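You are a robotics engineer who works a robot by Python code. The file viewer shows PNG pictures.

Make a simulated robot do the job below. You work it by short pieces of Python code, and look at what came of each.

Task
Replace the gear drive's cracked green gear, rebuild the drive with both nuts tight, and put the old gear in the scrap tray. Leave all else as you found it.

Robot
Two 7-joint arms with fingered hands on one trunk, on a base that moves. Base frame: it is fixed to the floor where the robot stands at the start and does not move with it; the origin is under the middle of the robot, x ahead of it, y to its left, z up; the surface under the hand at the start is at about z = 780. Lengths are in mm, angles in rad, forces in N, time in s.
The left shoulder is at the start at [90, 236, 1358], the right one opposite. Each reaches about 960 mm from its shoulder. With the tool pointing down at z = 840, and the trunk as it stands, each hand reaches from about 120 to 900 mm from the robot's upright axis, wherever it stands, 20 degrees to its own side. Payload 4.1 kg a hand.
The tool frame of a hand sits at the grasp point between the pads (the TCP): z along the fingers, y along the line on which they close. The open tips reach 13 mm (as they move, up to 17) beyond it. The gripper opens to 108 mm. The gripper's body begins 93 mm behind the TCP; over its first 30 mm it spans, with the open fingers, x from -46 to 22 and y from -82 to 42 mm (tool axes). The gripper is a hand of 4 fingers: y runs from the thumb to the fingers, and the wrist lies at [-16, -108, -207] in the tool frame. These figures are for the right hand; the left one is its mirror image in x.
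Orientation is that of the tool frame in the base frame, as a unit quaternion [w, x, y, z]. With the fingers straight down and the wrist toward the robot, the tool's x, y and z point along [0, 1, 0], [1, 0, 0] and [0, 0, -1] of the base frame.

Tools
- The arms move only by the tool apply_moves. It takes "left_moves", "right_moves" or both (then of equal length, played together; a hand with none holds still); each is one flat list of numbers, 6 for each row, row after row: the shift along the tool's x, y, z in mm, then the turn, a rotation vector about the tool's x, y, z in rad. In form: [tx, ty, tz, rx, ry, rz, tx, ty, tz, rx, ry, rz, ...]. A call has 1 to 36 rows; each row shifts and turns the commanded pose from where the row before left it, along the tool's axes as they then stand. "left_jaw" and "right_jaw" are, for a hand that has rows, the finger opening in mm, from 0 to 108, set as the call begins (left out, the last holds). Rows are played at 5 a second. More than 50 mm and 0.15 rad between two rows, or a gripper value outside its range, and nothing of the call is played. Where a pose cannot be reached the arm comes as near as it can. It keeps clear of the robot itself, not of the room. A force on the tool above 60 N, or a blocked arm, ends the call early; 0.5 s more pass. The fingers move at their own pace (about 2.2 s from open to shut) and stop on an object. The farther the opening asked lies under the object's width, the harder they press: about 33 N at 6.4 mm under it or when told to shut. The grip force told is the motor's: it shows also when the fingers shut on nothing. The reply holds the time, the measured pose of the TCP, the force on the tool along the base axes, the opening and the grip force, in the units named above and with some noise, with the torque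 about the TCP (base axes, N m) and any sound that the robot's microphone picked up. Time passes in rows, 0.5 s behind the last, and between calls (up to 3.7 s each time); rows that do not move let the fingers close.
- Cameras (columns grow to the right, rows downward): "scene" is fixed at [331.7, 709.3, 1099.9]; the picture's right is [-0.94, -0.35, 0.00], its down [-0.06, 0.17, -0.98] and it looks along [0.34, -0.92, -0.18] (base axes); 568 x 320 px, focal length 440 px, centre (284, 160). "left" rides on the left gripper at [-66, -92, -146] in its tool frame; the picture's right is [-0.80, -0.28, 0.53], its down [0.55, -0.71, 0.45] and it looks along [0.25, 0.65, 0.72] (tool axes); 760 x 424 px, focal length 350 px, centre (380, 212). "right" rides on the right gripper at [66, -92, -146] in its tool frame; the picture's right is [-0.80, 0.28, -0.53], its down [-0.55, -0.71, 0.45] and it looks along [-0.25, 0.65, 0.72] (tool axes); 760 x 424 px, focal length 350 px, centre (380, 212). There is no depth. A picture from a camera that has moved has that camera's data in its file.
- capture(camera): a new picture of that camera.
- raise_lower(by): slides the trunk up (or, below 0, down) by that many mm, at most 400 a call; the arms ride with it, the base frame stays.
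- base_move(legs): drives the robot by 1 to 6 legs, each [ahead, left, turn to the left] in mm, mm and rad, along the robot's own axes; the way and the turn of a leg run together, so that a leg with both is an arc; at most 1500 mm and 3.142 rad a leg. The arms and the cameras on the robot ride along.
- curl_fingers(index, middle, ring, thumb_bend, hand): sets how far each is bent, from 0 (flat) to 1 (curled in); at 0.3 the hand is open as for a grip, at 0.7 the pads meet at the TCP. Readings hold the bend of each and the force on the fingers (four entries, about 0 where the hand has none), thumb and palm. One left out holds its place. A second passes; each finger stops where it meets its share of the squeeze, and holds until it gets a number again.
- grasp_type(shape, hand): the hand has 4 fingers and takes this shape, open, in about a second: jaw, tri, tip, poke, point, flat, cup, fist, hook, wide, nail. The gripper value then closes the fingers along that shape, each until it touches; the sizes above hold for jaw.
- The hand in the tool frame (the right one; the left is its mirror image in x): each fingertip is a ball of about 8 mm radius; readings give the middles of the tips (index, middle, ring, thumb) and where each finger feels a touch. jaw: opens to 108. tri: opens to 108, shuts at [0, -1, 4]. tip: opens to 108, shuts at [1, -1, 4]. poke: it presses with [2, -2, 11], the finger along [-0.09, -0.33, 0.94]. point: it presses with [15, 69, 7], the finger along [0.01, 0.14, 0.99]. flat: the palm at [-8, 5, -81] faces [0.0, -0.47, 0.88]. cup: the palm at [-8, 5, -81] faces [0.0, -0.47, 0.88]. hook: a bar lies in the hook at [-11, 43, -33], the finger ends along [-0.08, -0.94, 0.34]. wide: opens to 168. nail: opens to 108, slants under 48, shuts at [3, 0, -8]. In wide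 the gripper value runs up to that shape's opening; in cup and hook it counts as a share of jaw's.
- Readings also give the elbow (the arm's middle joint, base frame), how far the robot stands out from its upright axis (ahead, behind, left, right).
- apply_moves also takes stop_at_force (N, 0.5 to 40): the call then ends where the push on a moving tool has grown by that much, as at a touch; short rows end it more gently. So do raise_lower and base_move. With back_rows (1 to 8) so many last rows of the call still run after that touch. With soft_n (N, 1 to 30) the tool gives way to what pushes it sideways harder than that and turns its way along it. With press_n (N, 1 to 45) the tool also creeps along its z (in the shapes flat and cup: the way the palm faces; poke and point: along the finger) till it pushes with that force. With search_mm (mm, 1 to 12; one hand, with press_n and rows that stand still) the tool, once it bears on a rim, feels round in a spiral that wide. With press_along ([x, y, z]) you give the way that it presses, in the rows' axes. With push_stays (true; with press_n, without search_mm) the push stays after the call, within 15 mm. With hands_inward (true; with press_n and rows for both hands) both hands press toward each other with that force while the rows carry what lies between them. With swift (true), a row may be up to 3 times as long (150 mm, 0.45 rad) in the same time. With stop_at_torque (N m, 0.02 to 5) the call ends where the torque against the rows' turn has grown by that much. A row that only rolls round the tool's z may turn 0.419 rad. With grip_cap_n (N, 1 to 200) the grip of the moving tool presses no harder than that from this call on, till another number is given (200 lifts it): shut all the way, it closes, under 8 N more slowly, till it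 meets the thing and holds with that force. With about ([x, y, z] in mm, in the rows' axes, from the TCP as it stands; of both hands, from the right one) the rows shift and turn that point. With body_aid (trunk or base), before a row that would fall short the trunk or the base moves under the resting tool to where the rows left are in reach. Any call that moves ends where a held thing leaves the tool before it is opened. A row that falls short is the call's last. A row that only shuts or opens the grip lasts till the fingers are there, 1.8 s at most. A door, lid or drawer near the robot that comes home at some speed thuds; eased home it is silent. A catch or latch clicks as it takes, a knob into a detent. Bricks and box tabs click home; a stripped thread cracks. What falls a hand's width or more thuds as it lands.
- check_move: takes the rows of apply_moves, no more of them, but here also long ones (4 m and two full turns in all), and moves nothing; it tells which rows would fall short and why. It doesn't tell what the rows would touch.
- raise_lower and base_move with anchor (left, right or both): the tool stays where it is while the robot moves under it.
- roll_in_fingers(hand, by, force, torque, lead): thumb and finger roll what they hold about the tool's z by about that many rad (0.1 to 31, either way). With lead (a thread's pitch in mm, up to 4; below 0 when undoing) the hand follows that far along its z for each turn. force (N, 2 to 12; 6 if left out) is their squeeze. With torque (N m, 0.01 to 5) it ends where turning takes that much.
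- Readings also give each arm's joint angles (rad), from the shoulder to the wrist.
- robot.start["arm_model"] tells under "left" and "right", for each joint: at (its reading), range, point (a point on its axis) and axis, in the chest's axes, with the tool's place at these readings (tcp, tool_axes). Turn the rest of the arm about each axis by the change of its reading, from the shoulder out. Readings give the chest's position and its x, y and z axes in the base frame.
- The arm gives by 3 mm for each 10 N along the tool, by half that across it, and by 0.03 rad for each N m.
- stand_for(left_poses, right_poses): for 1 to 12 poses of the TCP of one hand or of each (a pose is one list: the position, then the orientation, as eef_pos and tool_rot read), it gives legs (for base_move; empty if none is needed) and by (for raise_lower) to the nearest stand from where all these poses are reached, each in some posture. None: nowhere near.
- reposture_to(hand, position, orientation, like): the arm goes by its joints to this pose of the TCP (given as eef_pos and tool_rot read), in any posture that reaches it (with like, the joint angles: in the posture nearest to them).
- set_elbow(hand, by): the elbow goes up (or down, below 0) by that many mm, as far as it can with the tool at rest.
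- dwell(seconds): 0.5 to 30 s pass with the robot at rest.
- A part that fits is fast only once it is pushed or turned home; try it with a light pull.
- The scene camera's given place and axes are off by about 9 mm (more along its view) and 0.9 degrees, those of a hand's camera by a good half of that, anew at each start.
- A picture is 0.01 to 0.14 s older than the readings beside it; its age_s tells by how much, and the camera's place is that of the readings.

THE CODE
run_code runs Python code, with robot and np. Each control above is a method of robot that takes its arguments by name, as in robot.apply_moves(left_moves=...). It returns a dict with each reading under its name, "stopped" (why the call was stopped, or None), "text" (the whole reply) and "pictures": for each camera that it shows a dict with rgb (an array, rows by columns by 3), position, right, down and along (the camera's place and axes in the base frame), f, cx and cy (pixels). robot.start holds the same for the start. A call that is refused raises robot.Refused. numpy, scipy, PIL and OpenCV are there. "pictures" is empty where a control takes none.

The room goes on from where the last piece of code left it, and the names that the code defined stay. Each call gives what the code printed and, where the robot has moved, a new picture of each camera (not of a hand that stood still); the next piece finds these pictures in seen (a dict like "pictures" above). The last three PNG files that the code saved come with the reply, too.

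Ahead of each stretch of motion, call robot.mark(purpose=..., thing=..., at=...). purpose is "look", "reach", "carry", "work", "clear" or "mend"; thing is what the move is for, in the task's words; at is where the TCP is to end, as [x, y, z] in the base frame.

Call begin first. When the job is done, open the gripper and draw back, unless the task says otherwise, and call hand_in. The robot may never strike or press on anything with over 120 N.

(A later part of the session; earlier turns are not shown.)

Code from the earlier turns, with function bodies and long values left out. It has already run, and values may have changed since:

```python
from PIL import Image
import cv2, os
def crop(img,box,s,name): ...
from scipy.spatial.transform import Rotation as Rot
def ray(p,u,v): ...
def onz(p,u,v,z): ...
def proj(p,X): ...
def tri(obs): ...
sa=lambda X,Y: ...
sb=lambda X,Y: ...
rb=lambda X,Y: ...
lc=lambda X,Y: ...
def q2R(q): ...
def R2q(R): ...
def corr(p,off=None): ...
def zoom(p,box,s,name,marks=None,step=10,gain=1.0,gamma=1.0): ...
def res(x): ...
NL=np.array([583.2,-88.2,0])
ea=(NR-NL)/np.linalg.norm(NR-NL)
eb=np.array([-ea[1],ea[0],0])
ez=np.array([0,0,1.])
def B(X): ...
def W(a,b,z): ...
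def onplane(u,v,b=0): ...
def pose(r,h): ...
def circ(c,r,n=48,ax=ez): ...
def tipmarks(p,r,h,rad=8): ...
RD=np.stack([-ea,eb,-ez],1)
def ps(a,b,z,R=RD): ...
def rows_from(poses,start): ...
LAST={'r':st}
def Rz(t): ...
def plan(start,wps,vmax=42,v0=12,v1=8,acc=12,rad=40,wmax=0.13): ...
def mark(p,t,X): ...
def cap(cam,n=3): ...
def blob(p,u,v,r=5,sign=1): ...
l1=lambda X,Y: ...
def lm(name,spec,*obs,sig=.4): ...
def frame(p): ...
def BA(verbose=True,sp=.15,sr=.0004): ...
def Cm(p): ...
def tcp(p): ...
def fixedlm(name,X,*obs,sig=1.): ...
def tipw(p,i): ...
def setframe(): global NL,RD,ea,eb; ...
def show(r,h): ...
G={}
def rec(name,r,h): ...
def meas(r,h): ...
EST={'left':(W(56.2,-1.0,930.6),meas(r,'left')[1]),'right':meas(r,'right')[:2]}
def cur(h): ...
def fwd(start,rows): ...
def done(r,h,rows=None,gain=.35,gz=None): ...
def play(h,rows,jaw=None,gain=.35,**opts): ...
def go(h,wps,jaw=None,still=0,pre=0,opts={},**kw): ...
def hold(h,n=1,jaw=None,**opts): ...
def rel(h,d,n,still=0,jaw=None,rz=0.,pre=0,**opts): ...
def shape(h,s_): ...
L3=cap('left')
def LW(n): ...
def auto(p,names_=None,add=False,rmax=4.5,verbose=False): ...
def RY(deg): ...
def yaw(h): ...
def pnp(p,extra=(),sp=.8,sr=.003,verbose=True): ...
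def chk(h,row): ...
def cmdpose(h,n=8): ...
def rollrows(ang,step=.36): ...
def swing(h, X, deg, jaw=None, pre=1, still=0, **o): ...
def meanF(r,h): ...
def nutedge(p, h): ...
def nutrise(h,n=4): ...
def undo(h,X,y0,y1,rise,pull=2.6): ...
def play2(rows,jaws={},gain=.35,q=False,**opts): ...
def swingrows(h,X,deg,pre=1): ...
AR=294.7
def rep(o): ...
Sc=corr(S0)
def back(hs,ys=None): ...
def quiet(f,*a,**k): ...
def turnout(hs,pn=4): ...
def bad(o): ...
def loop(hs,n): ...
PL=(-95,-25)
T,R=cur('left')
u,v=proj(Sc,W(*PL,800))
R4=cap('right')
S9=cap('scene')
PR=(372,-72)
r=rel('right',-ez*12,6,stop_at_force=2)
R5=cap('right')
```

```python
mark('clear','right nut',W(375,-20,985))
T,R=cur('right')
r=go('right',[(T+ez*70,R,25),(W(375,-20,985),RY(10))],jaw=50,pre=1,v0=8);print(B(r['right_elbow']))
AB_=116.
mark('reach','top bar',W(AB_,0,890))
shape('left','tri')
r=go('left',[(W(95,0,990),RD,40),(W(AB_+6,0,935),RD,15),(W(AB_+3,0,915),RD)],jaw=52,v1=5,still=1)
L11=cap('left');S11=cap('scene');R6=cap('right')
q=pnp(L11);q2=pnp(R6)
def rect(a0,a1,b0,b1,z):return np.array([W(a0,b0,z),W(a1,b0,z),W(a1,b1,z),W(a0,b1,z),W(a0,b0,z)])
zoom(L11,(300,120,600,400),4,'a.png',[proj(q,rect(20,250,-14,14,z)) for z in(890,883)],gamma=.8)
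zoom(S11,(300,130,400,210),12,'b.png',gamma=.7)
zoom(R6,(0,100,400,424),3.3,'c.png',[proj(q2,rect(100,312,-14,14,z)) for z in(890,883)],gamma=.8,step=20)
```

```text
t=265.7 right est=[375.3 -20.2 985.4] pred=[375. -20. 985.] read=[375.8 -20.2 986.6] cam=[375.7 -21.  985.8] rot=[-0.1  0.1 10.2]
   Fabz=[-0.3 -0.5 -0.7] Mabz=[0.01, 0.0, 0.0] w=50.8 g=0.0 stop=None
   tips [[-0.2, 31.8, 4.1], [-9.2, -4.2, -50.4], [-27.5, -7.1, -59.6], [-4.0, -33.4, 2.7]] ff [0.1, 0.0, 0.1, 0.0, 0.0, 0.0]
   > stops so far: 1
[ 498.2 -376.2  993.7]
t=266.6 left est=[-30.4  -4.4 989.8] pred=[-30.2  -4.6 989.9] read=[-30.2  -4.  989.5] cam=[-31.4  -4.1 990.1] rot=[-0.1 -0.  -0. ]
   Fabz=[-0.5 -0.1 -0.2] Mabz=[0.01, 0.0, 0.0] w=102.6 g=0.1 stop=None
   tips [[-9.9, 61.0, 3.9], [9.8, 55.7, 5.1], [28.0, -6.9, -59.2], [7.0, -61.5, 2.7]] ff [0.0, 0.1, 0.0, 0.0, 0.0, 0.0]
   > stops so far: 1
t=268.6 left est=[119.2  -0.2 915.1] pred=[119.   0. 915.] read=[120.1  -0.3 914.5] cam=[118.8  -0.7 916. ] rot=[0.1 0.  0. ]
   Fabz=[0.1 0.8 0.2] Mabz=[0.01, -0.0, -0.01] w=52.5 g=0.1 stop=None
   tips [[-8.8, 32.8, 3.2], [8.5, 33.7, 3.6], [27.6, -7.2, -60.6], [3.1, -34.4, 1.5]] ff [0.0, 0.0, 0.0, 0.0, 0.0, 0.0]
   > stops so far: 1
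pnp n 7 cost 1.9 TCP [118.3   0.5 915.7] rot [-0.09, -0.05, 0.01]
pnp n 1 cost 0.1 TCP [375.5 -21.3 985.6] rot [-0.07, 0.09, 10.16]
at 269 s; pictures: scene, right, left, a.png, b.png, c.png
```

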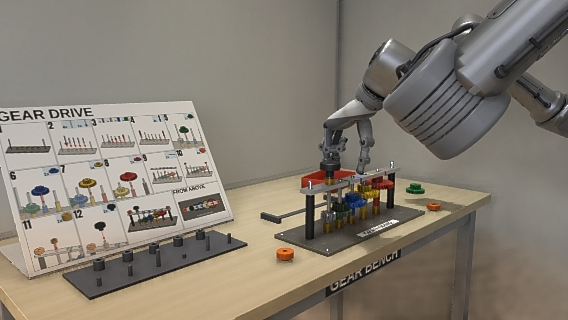

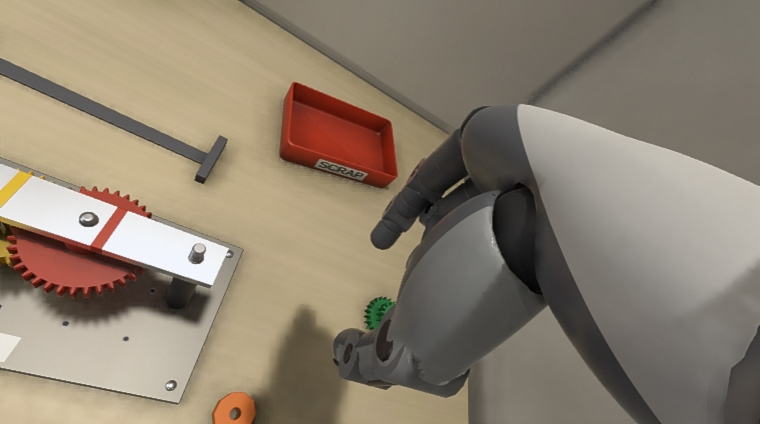

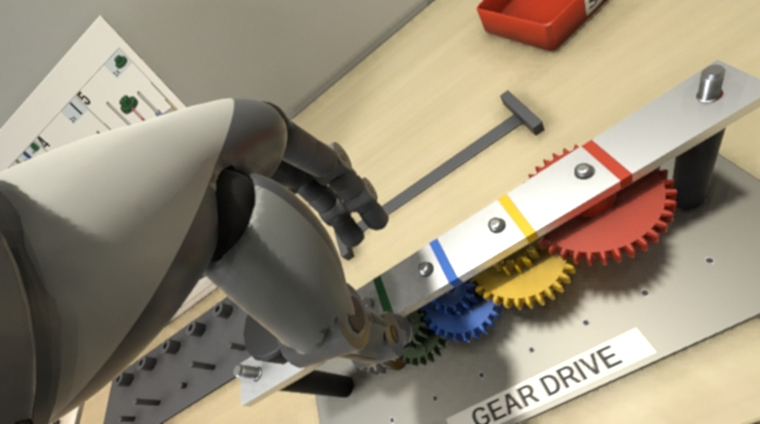

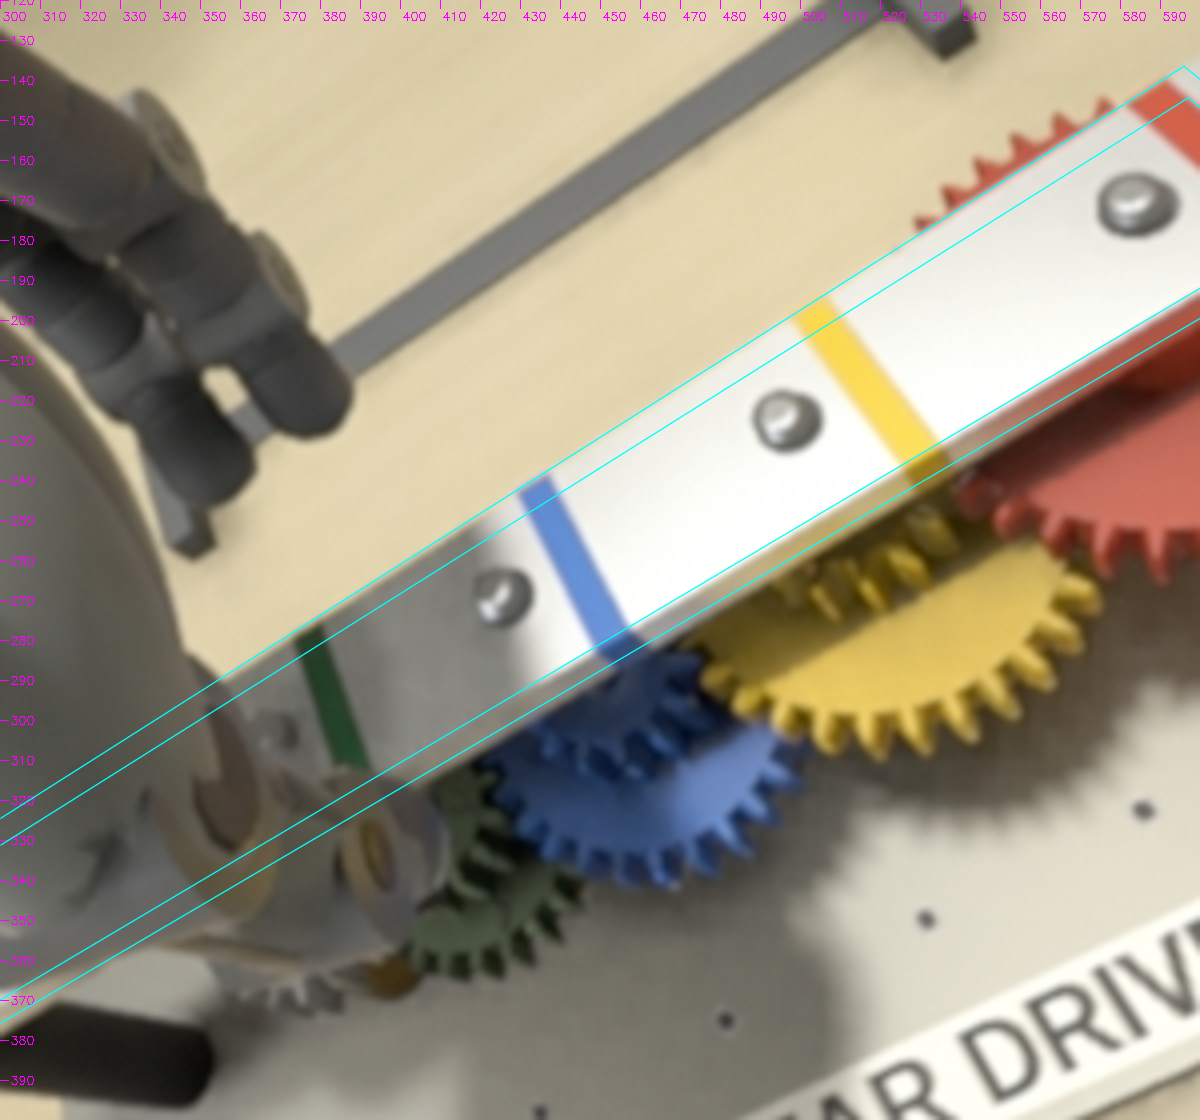

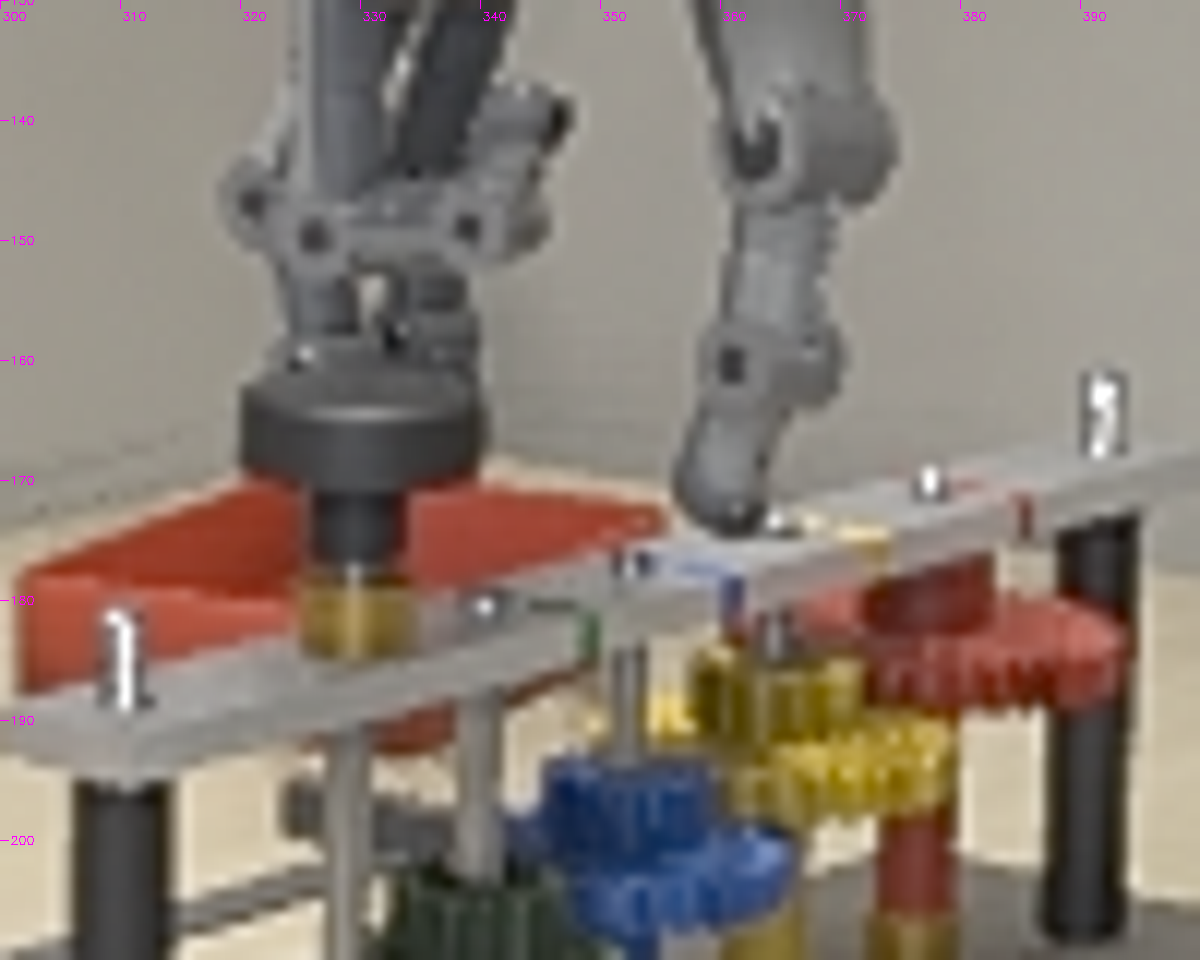

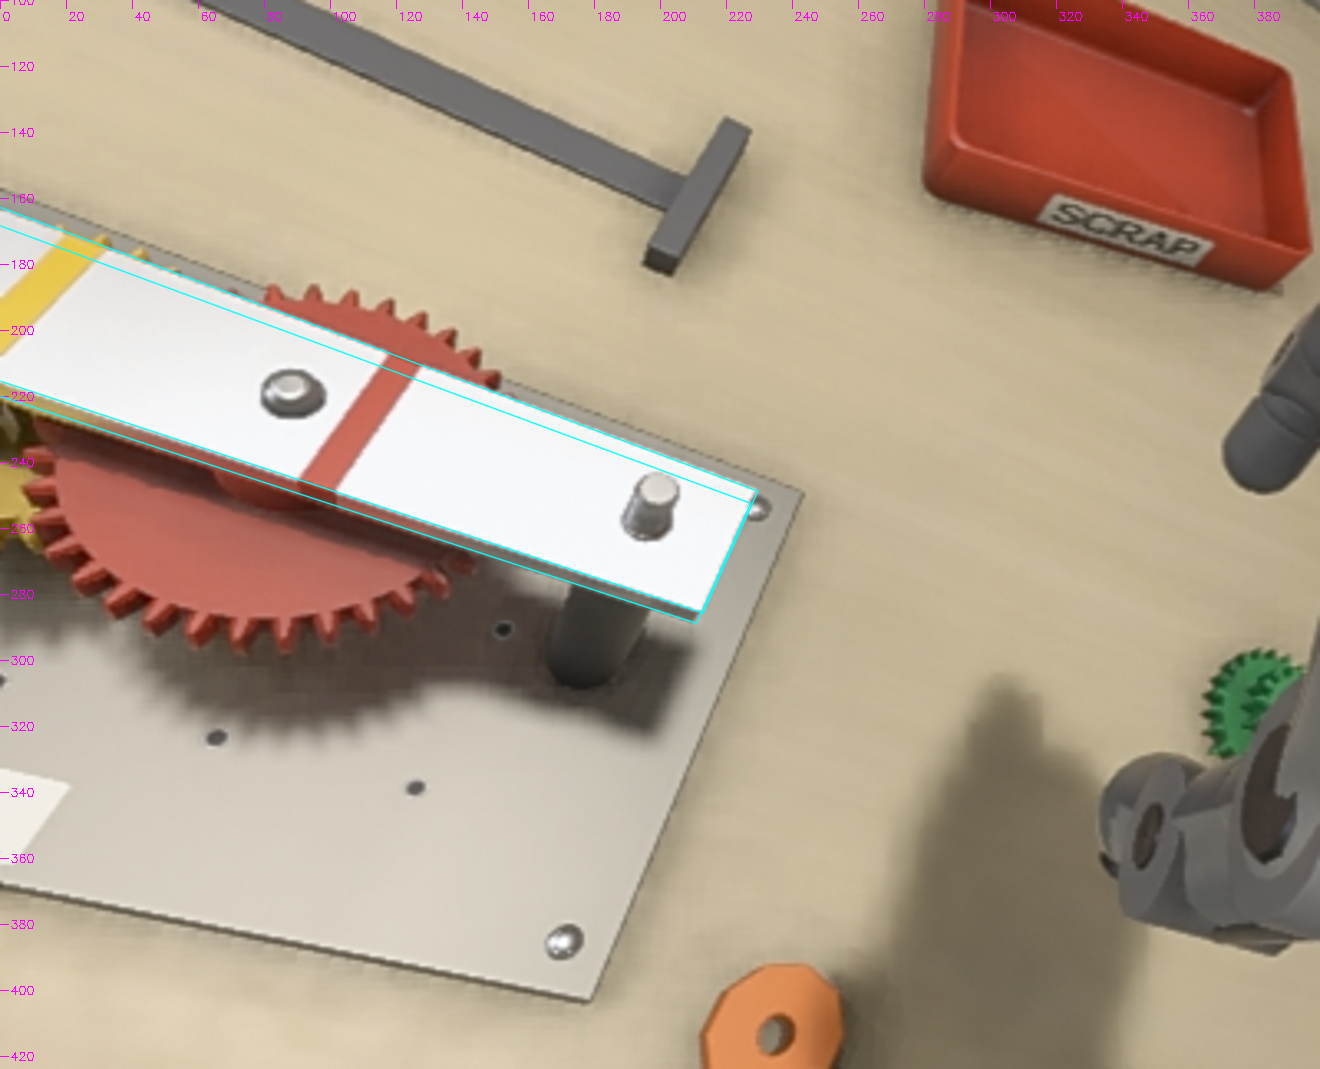

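```python
r=go('left',[(W(AB_+1,-.3,889.2),RD)],jaw=40,vmax=6,v0=5,v1=3,opts=dict(stop_at_force=4))
if not r['stopped']:
    r=hold('left',2,jaw=10,grip_cap_n=200,gain=0)
L12=cap('left');S12=cap('scene');R7=cap('right');q=pnp(L12)
zoom(S12,(295,130,405,240),11,'b.png',gamma=.7)
```

```text
t=270.1 left est=[116.7  -0.1 889.2] pred=[117.   -0.3 889.2] read=[116.1   0.8 888.2] cam=[116.1  -0.4 890.1] rot=[-0.1  0.1 -0.1]
   Fabz=[-0.5  0.2 -0.1] Mabz=[0.02, -0.02, -0.01] w=41.1 g=0.0 stop=None
   tips [[-9.0, 27.3, 4.1], [9.8, 27.3, 3.9], [26.7, -8.5, -59.6], [2.1, -27.9, 3.2]] ff [0.1, 0.0, 0.0, 0.0, 0.0, 0.0]
   > stops so far: 1
t=271.6 left est=[116.7  -0.1 889.2] pred=[116.7  -0.1 889.2] read=[117.4   0.9 888.5] cam=[115.9   1.  890. ] rot=[-0.1  0.  -0.2]
   Fabz=[-1.3  0.5  0.2] Mabz=[0.05, 0.01, 0.18] w=18.3 g=33.2 stop=None
   tips [[-10.2, 18.4, 4.1], [5.5, 17.7, 3.6], [27.4, -7.0, -65.6], [1.2, -20.0, 2.8]] ff [16.2, 17.5, 0.0, 0.1, 32.9, 0.0]
   > left_touch: [[-10.1, 13.0, 4.3], [5.8, 13.0, 4.9], -, [1.6, -14.3, 2.8]]
   > stops so far: 1
pnp n 5 cost 0.2 TCP [115.8   1.1 890.2] rot [-0.19, 0.03, -0.27]
at 272 s; pictures: scene, left, b.png
```

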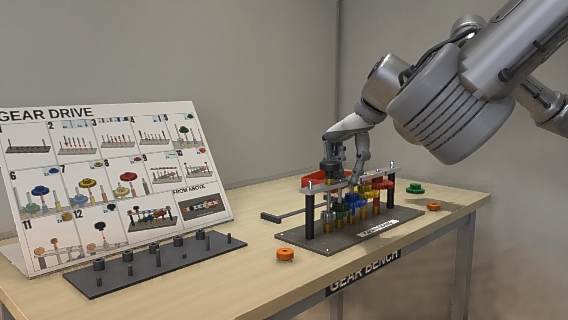

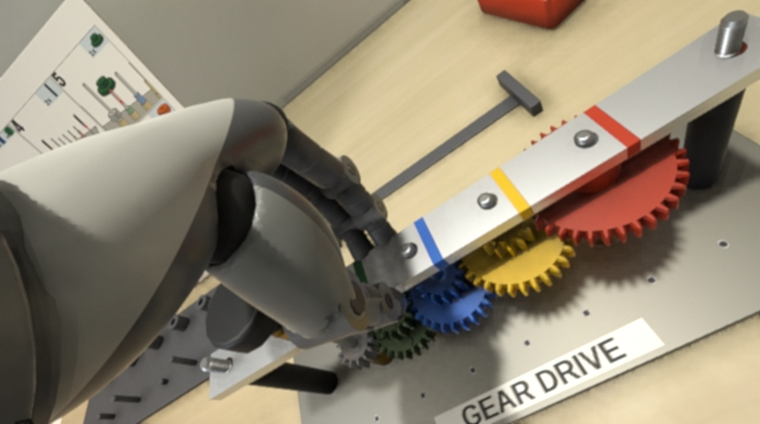

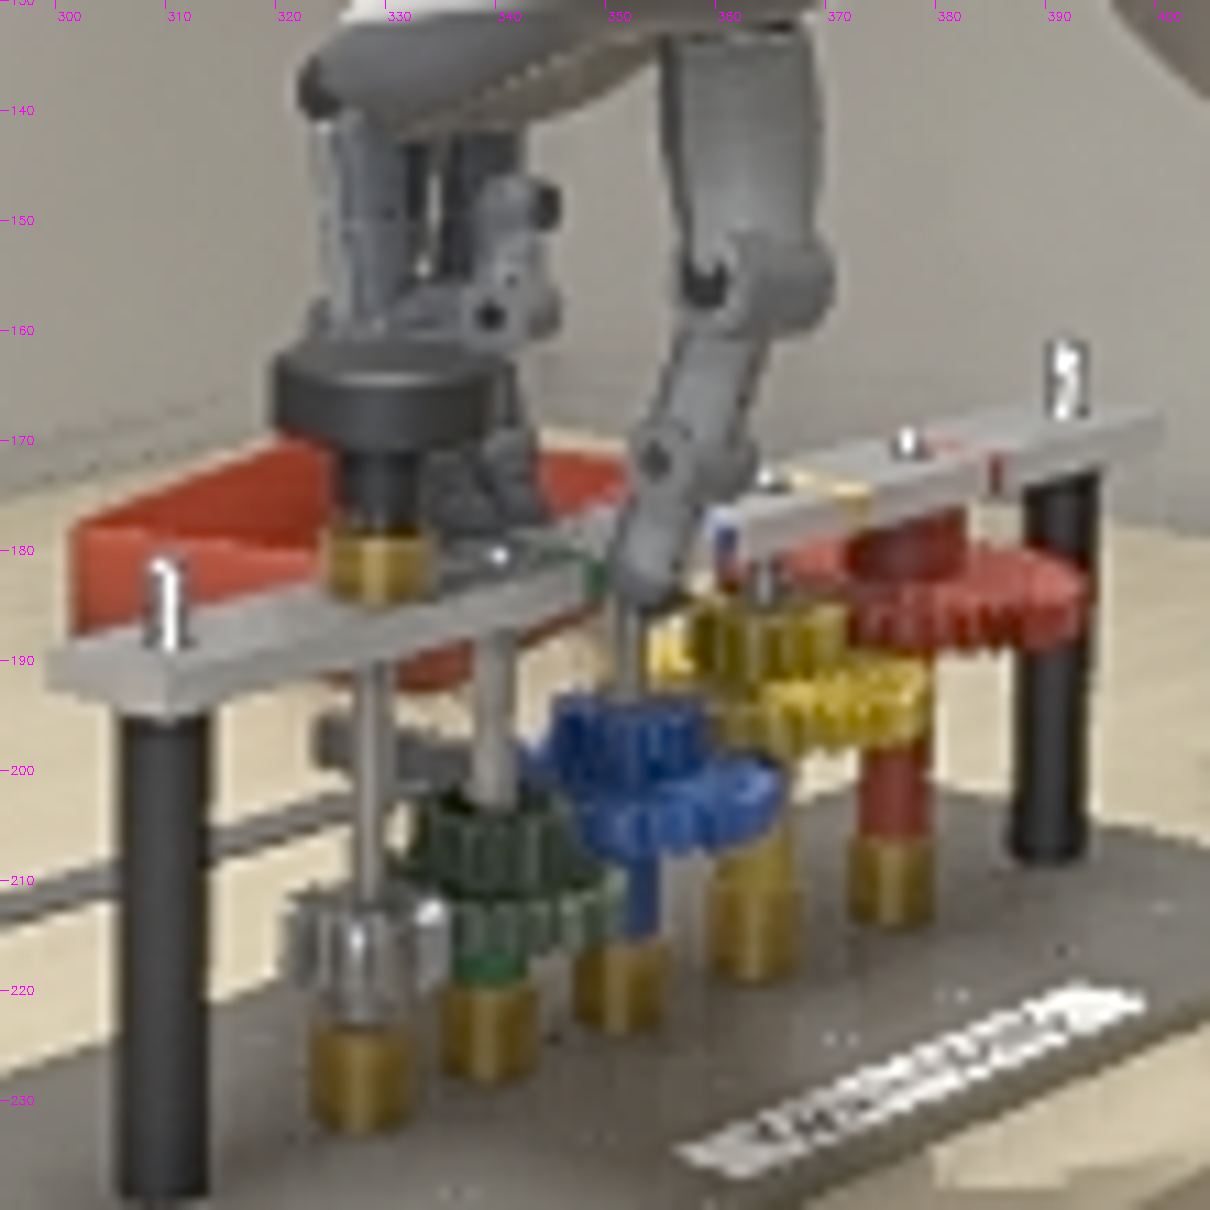

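```python
G['bar']=dict(T=cur('left')[0],R=cur('left')[1],pic=L12,q=q)
mark('carry','top bar',W(-230,-10,1000))
r=rel('left',ez*8,4,still=3,gain=0,stop_at_force=10);print(meanF(r,'left'))
L13=cap('left');S13=cap('scene');q=pnp(L13)
zoom(S13,(295,130,405,240),11,'b.png',gamma=.7)
```

```text
t=273.2 left est=[116.7  -0.1 897.2] pred=[116.7  -0.1 897.2] read=[116.2   0.9 896.1] cam=[115.4   0.9 896.9] rot=[-0.1  0.  -0.3]
   Fabz=[-1.7  1.3 -3. ] Mabz=[0.03, 0.0, 0.2] w=17.6 g=32.8 stop=None
   tips [[-11.7, 18.0, 4.0], [4.0, 18.0, 4.4], [26.9, -5.7, -71.4], [1.2, -20.0, 2.8]] ff [15.9, 18.8, 0.0, 0.0, 33.3, 0.0]
   > left_touch: [[-9.4, 12.6, 4.2], [3.2, 13.3, 4.5], -, [1.4, -15.3, 2.8]]
   > stops so far: 1
[-1.4  1.7 -2.3]
pnp n 5 cost 0.4 TCP [115.9   1.1 896.7] rot [-0.15, 0.03, -0.38]
at 273 s; pictures: scene, left, b.png
```

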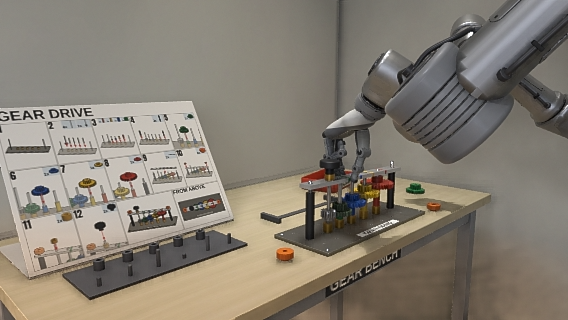

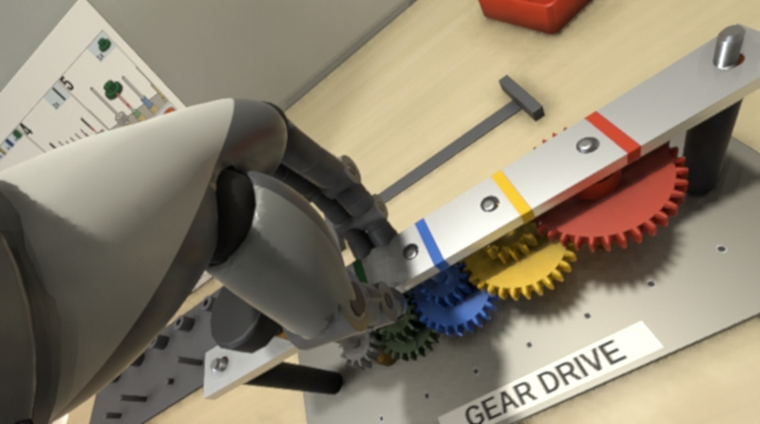

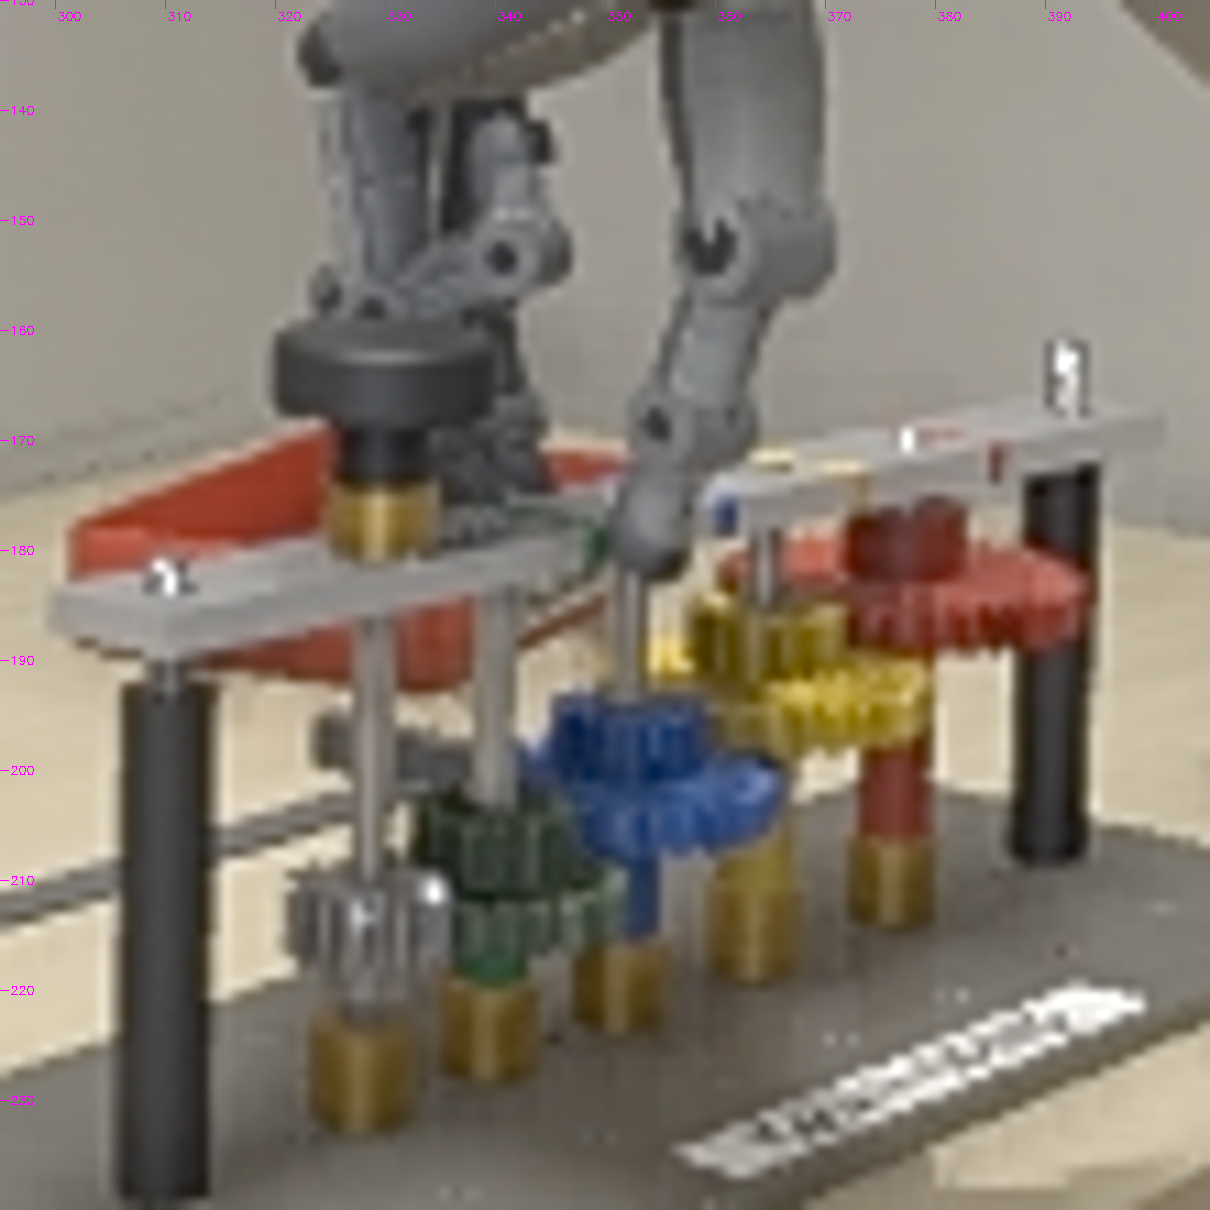

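```python
def Rax(ax,deg): return Rot.from_rotvec(np.array(ax)*np.radians(deg)).as_matrix()
T,R=cur('left')
print(B(NL+Rax(eb,-1.8)@(ea*100)))
r=go('left',[(T+ez*7-ea*0.3,Rax(eb,-1.8)@R)],vmax=2,v0=2,v1=2,wmax=.01,still=3,opts=dict(gain=0,stop_at_force=8));print(meanF(r,'left'))
L13=cap('left');S13=cap('scene');q=pnp(L13)
zoom(S13,(295,130,405,240),11,'b.png',gamma=.7)
```

```text
[100.   -0.    3.1]
t=274.8 left est=[116.4  -0.1 904.2] pred=[116.4  -0.1 904.2] read=[116.4   0.6 902.8] cam=[114.7  -0.4 903.5] rot=[ 0.1 -1.7 -0.2]
   Fabz=[-4.  -1.1 -1.7] Mabz=[-0.02, -0.02, 0.08] w=18.6 g=33.1 stop=None
   tips [[-11.7, 18.0, 4.0], [10.1, 18.2, 4.0], [26.9, -5.7, -71.4], [1.2, -20.0, 2.8]] ff [16.4, 16.0, 0.0, 0.0, 33.2, 0.0]
   > left_touch: [[-9.5, 13.4, 3.9], [9.7, 13.4, 3.8], -, [0.5, -14.7, 2.9]]
   > stops so far: 1
[-3.9 -0.8 -2.2]
pnp n 6 cost 1.0 TCP [114.6   0.6 903.8] rot [-0.03, -1.66, -0.2]
at 275 s; pictures: scene, left, b.png
```

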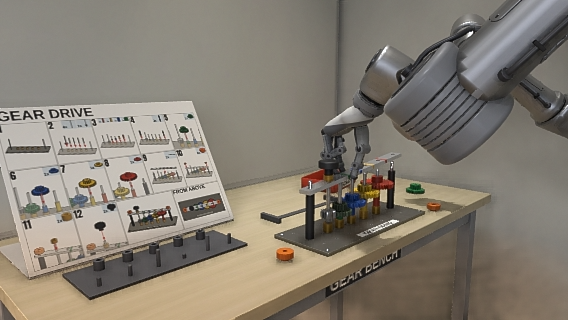

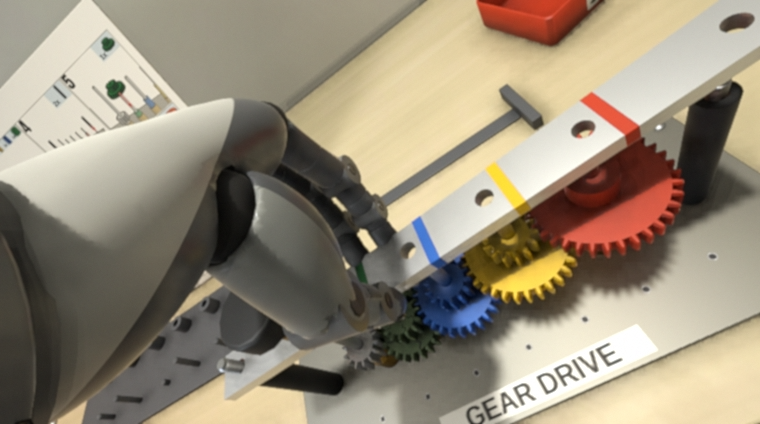

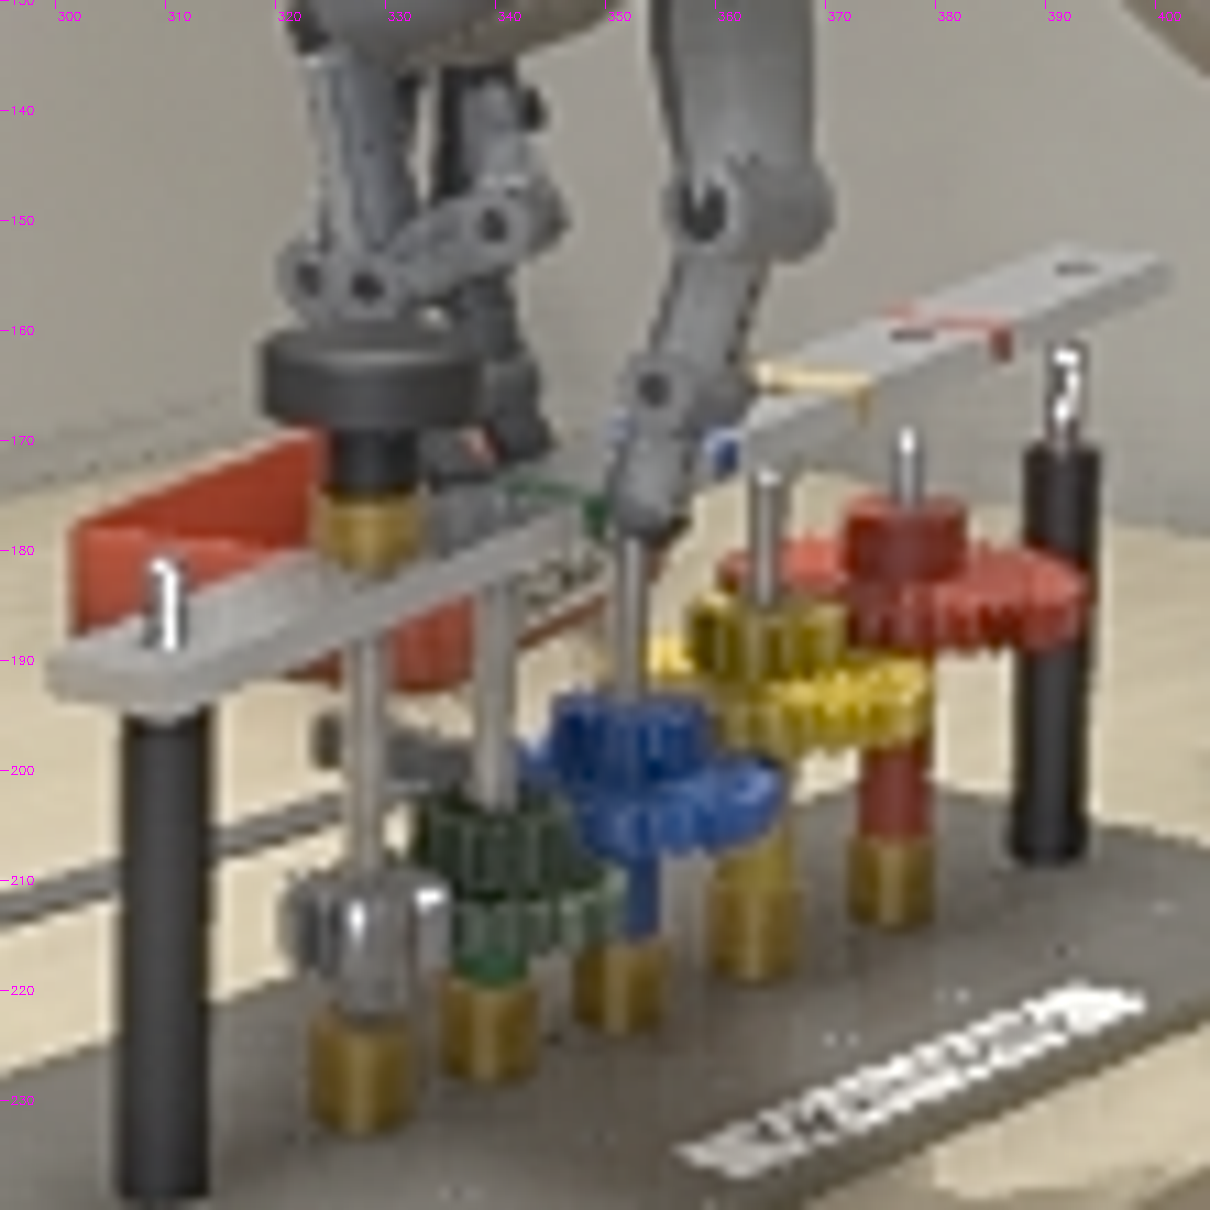

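```python
T,R=cur('left')
r=go('left',[(T-ea*0.8,Rax(eb,6.0)@R)],vmax=2,v0=2,v1=2,wmax=.02,still=3,opts=dict(gain=0,stop_at_force=8));print(meanF(r,'left'))
L14=cap('left');S14=cap('scene');q=pnp(L14)
zoom(S14,(295,130,405,240),11,'b.png',gamma=.7)
```

```text
t=276.8 left est=[115.6  -0.1 904.2] pred=[115.6  -0.1 904.2] read=[115.2   0.6 902. ] cam=[114.5   0.1 904.1] rot=[-0.1  4.   0. ]
   Fabz=[-1.8 -0.9 -3. ] Mabz=[-0.0, -0.11, 0.09] w=18.2 g=33.6 stop=None
   tips [[-11.7, 18.0, 4.0], [9.9, 17.4, 4.8], [26.9, -5.7, -71.4], [1.2, -20.0, 2.8]] ff [17.2, 15.1, 0.1, 0.0, 32.7, 0.0]
   > left_touch: [[-10.3, 13.0, 3.6], [10.9, 13.9, 5.1], -, [1.2, -14.6, 3.3]]
   > stops so far: 1
[-1.8 -0.4 -2.5]
pnp n 6 cost 0.3 TCP [114.8   0.1 904.1] rot [-0.1, 3.94, -0.03]
at 277 s; pictures: scene, left, b.png
```

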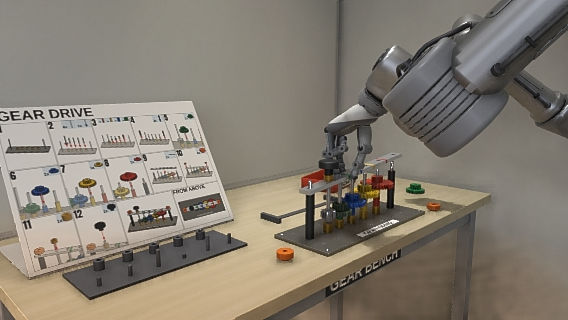

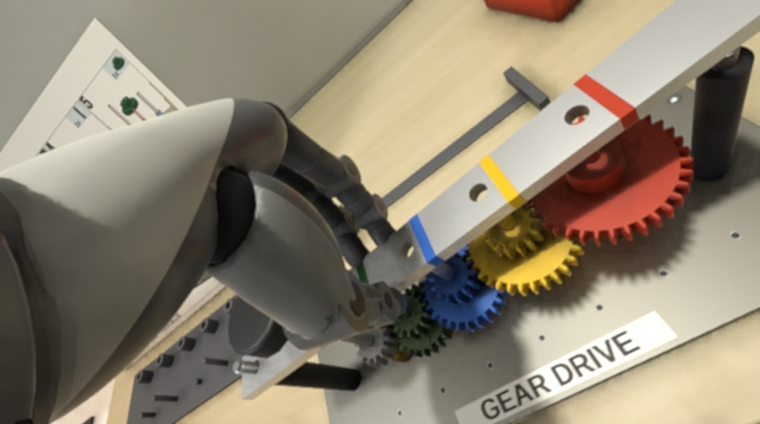

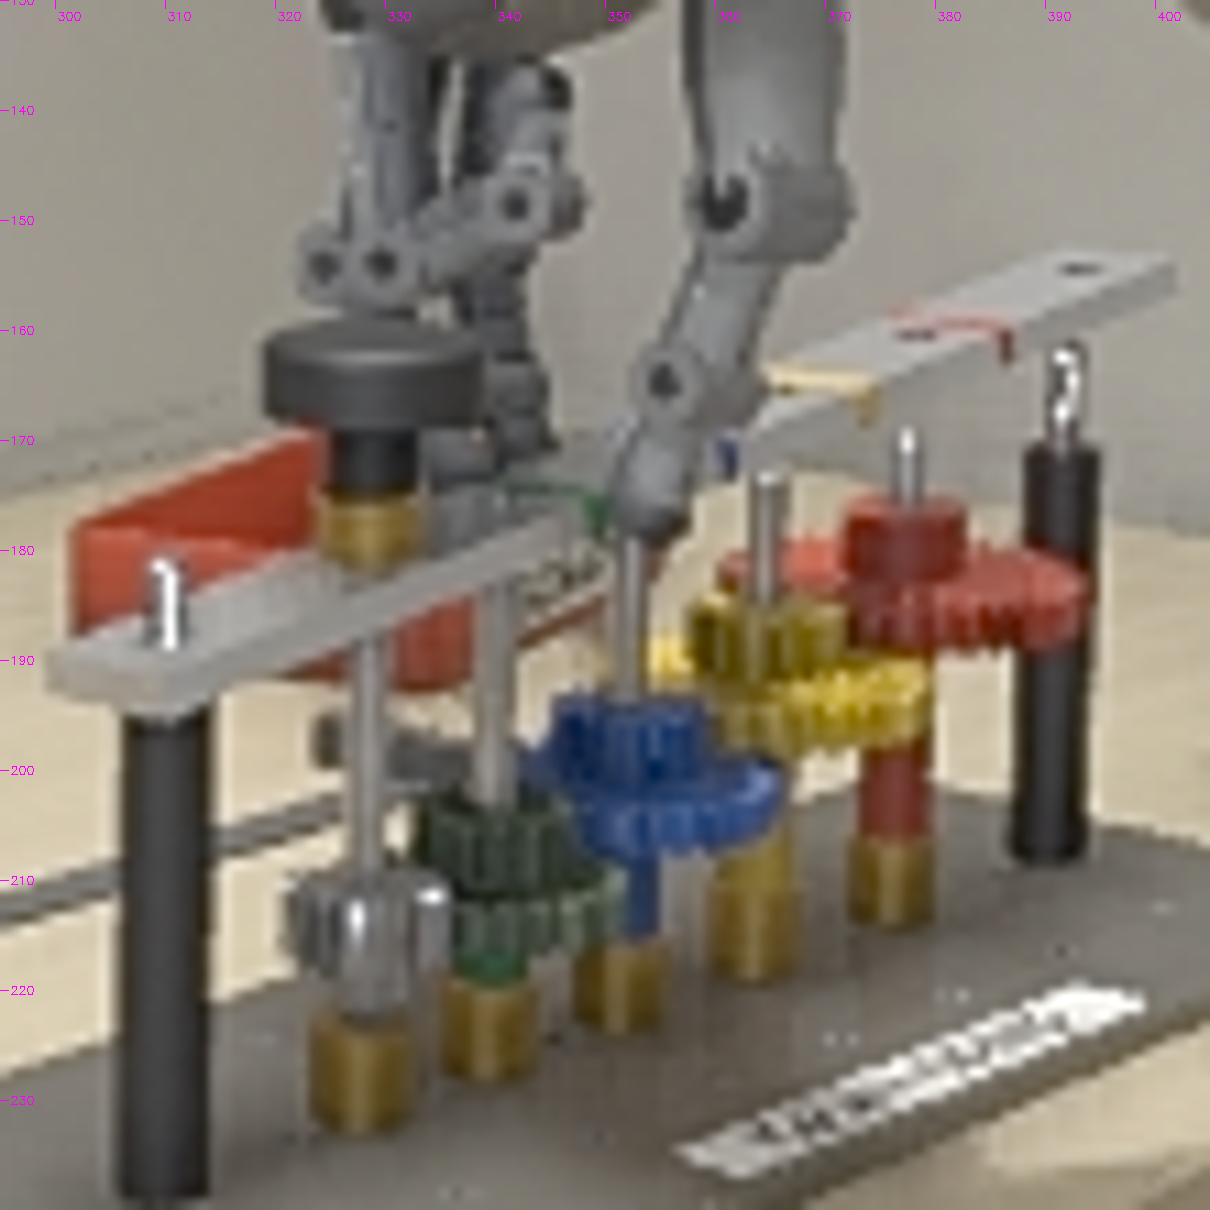

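```python
from scipy.ndimage import map_coordinates as mc, gaussian_filter as gf
def ortho(q,a0,a1,b0,b1,z,s=6,M=None):
    aa,bb=np.meshgrid(np.arange(a0,a1,1/s)+.5/s,np.arange(b1,b0,-1/s)-.5/s)
    X=NL+aa[...,None]*ea+bb[...,None]*eb+z*ez
    if M is not None:X=M(X)
    uv=proj(q,X)-.5
    return cv2.remap(q['rgb'],uv[...,0].astype(np.float32),uv[...,1].astype(np.float32),cv2.INTER_CUBIC)
def ticks(im,a0,b1,s,step=10):
    im=im.copy()
    for a in range(int(np.ceil(a0/step))*step,int(a0+im.shape[1]/s),step):
        X=int((a-a0)*s);cv2.line(im,(X,0),(X,8),(255,0,255),1);cv2.putText(im,str(a),(X+2,20),0,0.35,(255,0,255),1)
    for b in range(int(np.floor(b1/step))*step,int(b1-im.shape[0]/s),-step):
        Y=int((b1-b)*s);cv2.line(im,(0,Y),(8,Y),(255,0,255),1);cv2.putText(im,str(b),(10,Y+4),0,0.35,(255,0,255),1)
    return im
q11=pnp(L11);q3=pnp(L3);q12=pnp(L12)
Image.fromarray(np.vstack([ticks(ortho(q_,80,260,-20,20,890,8),80,20,8) for q_ in (q11,q3,q12)])).save('a.png')
Image.fromarray(np.vstack([np.hstack([ticks(ortho(q_,a0,a0+60,-20,20,890,10),a0,20,10) for a0 in(-25,260)]) for q_ in (q11,q12,pnp(R6))])).save('b.png')
```

```text
pnp n 7 cost 1.9 TCP [118.3   0.5 915.7] rot [-0.09, -0.05, 0.01]
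pnp n 6 cost 0.7 TCP [  0.9  -0.2 925.8] rot [0.32, 0.14, -0.37]
pnp n 5 cost 0.2 TCP [115.8   1.1 890.2] rot [-0.19, 0.03, -0.27]
pnp n 1 cost 0.1 TCP [375.5 -21.3 985.6] rot [-0.07, 0.09, 10.16]
at 277 s; pictures: a.png, b.png
```

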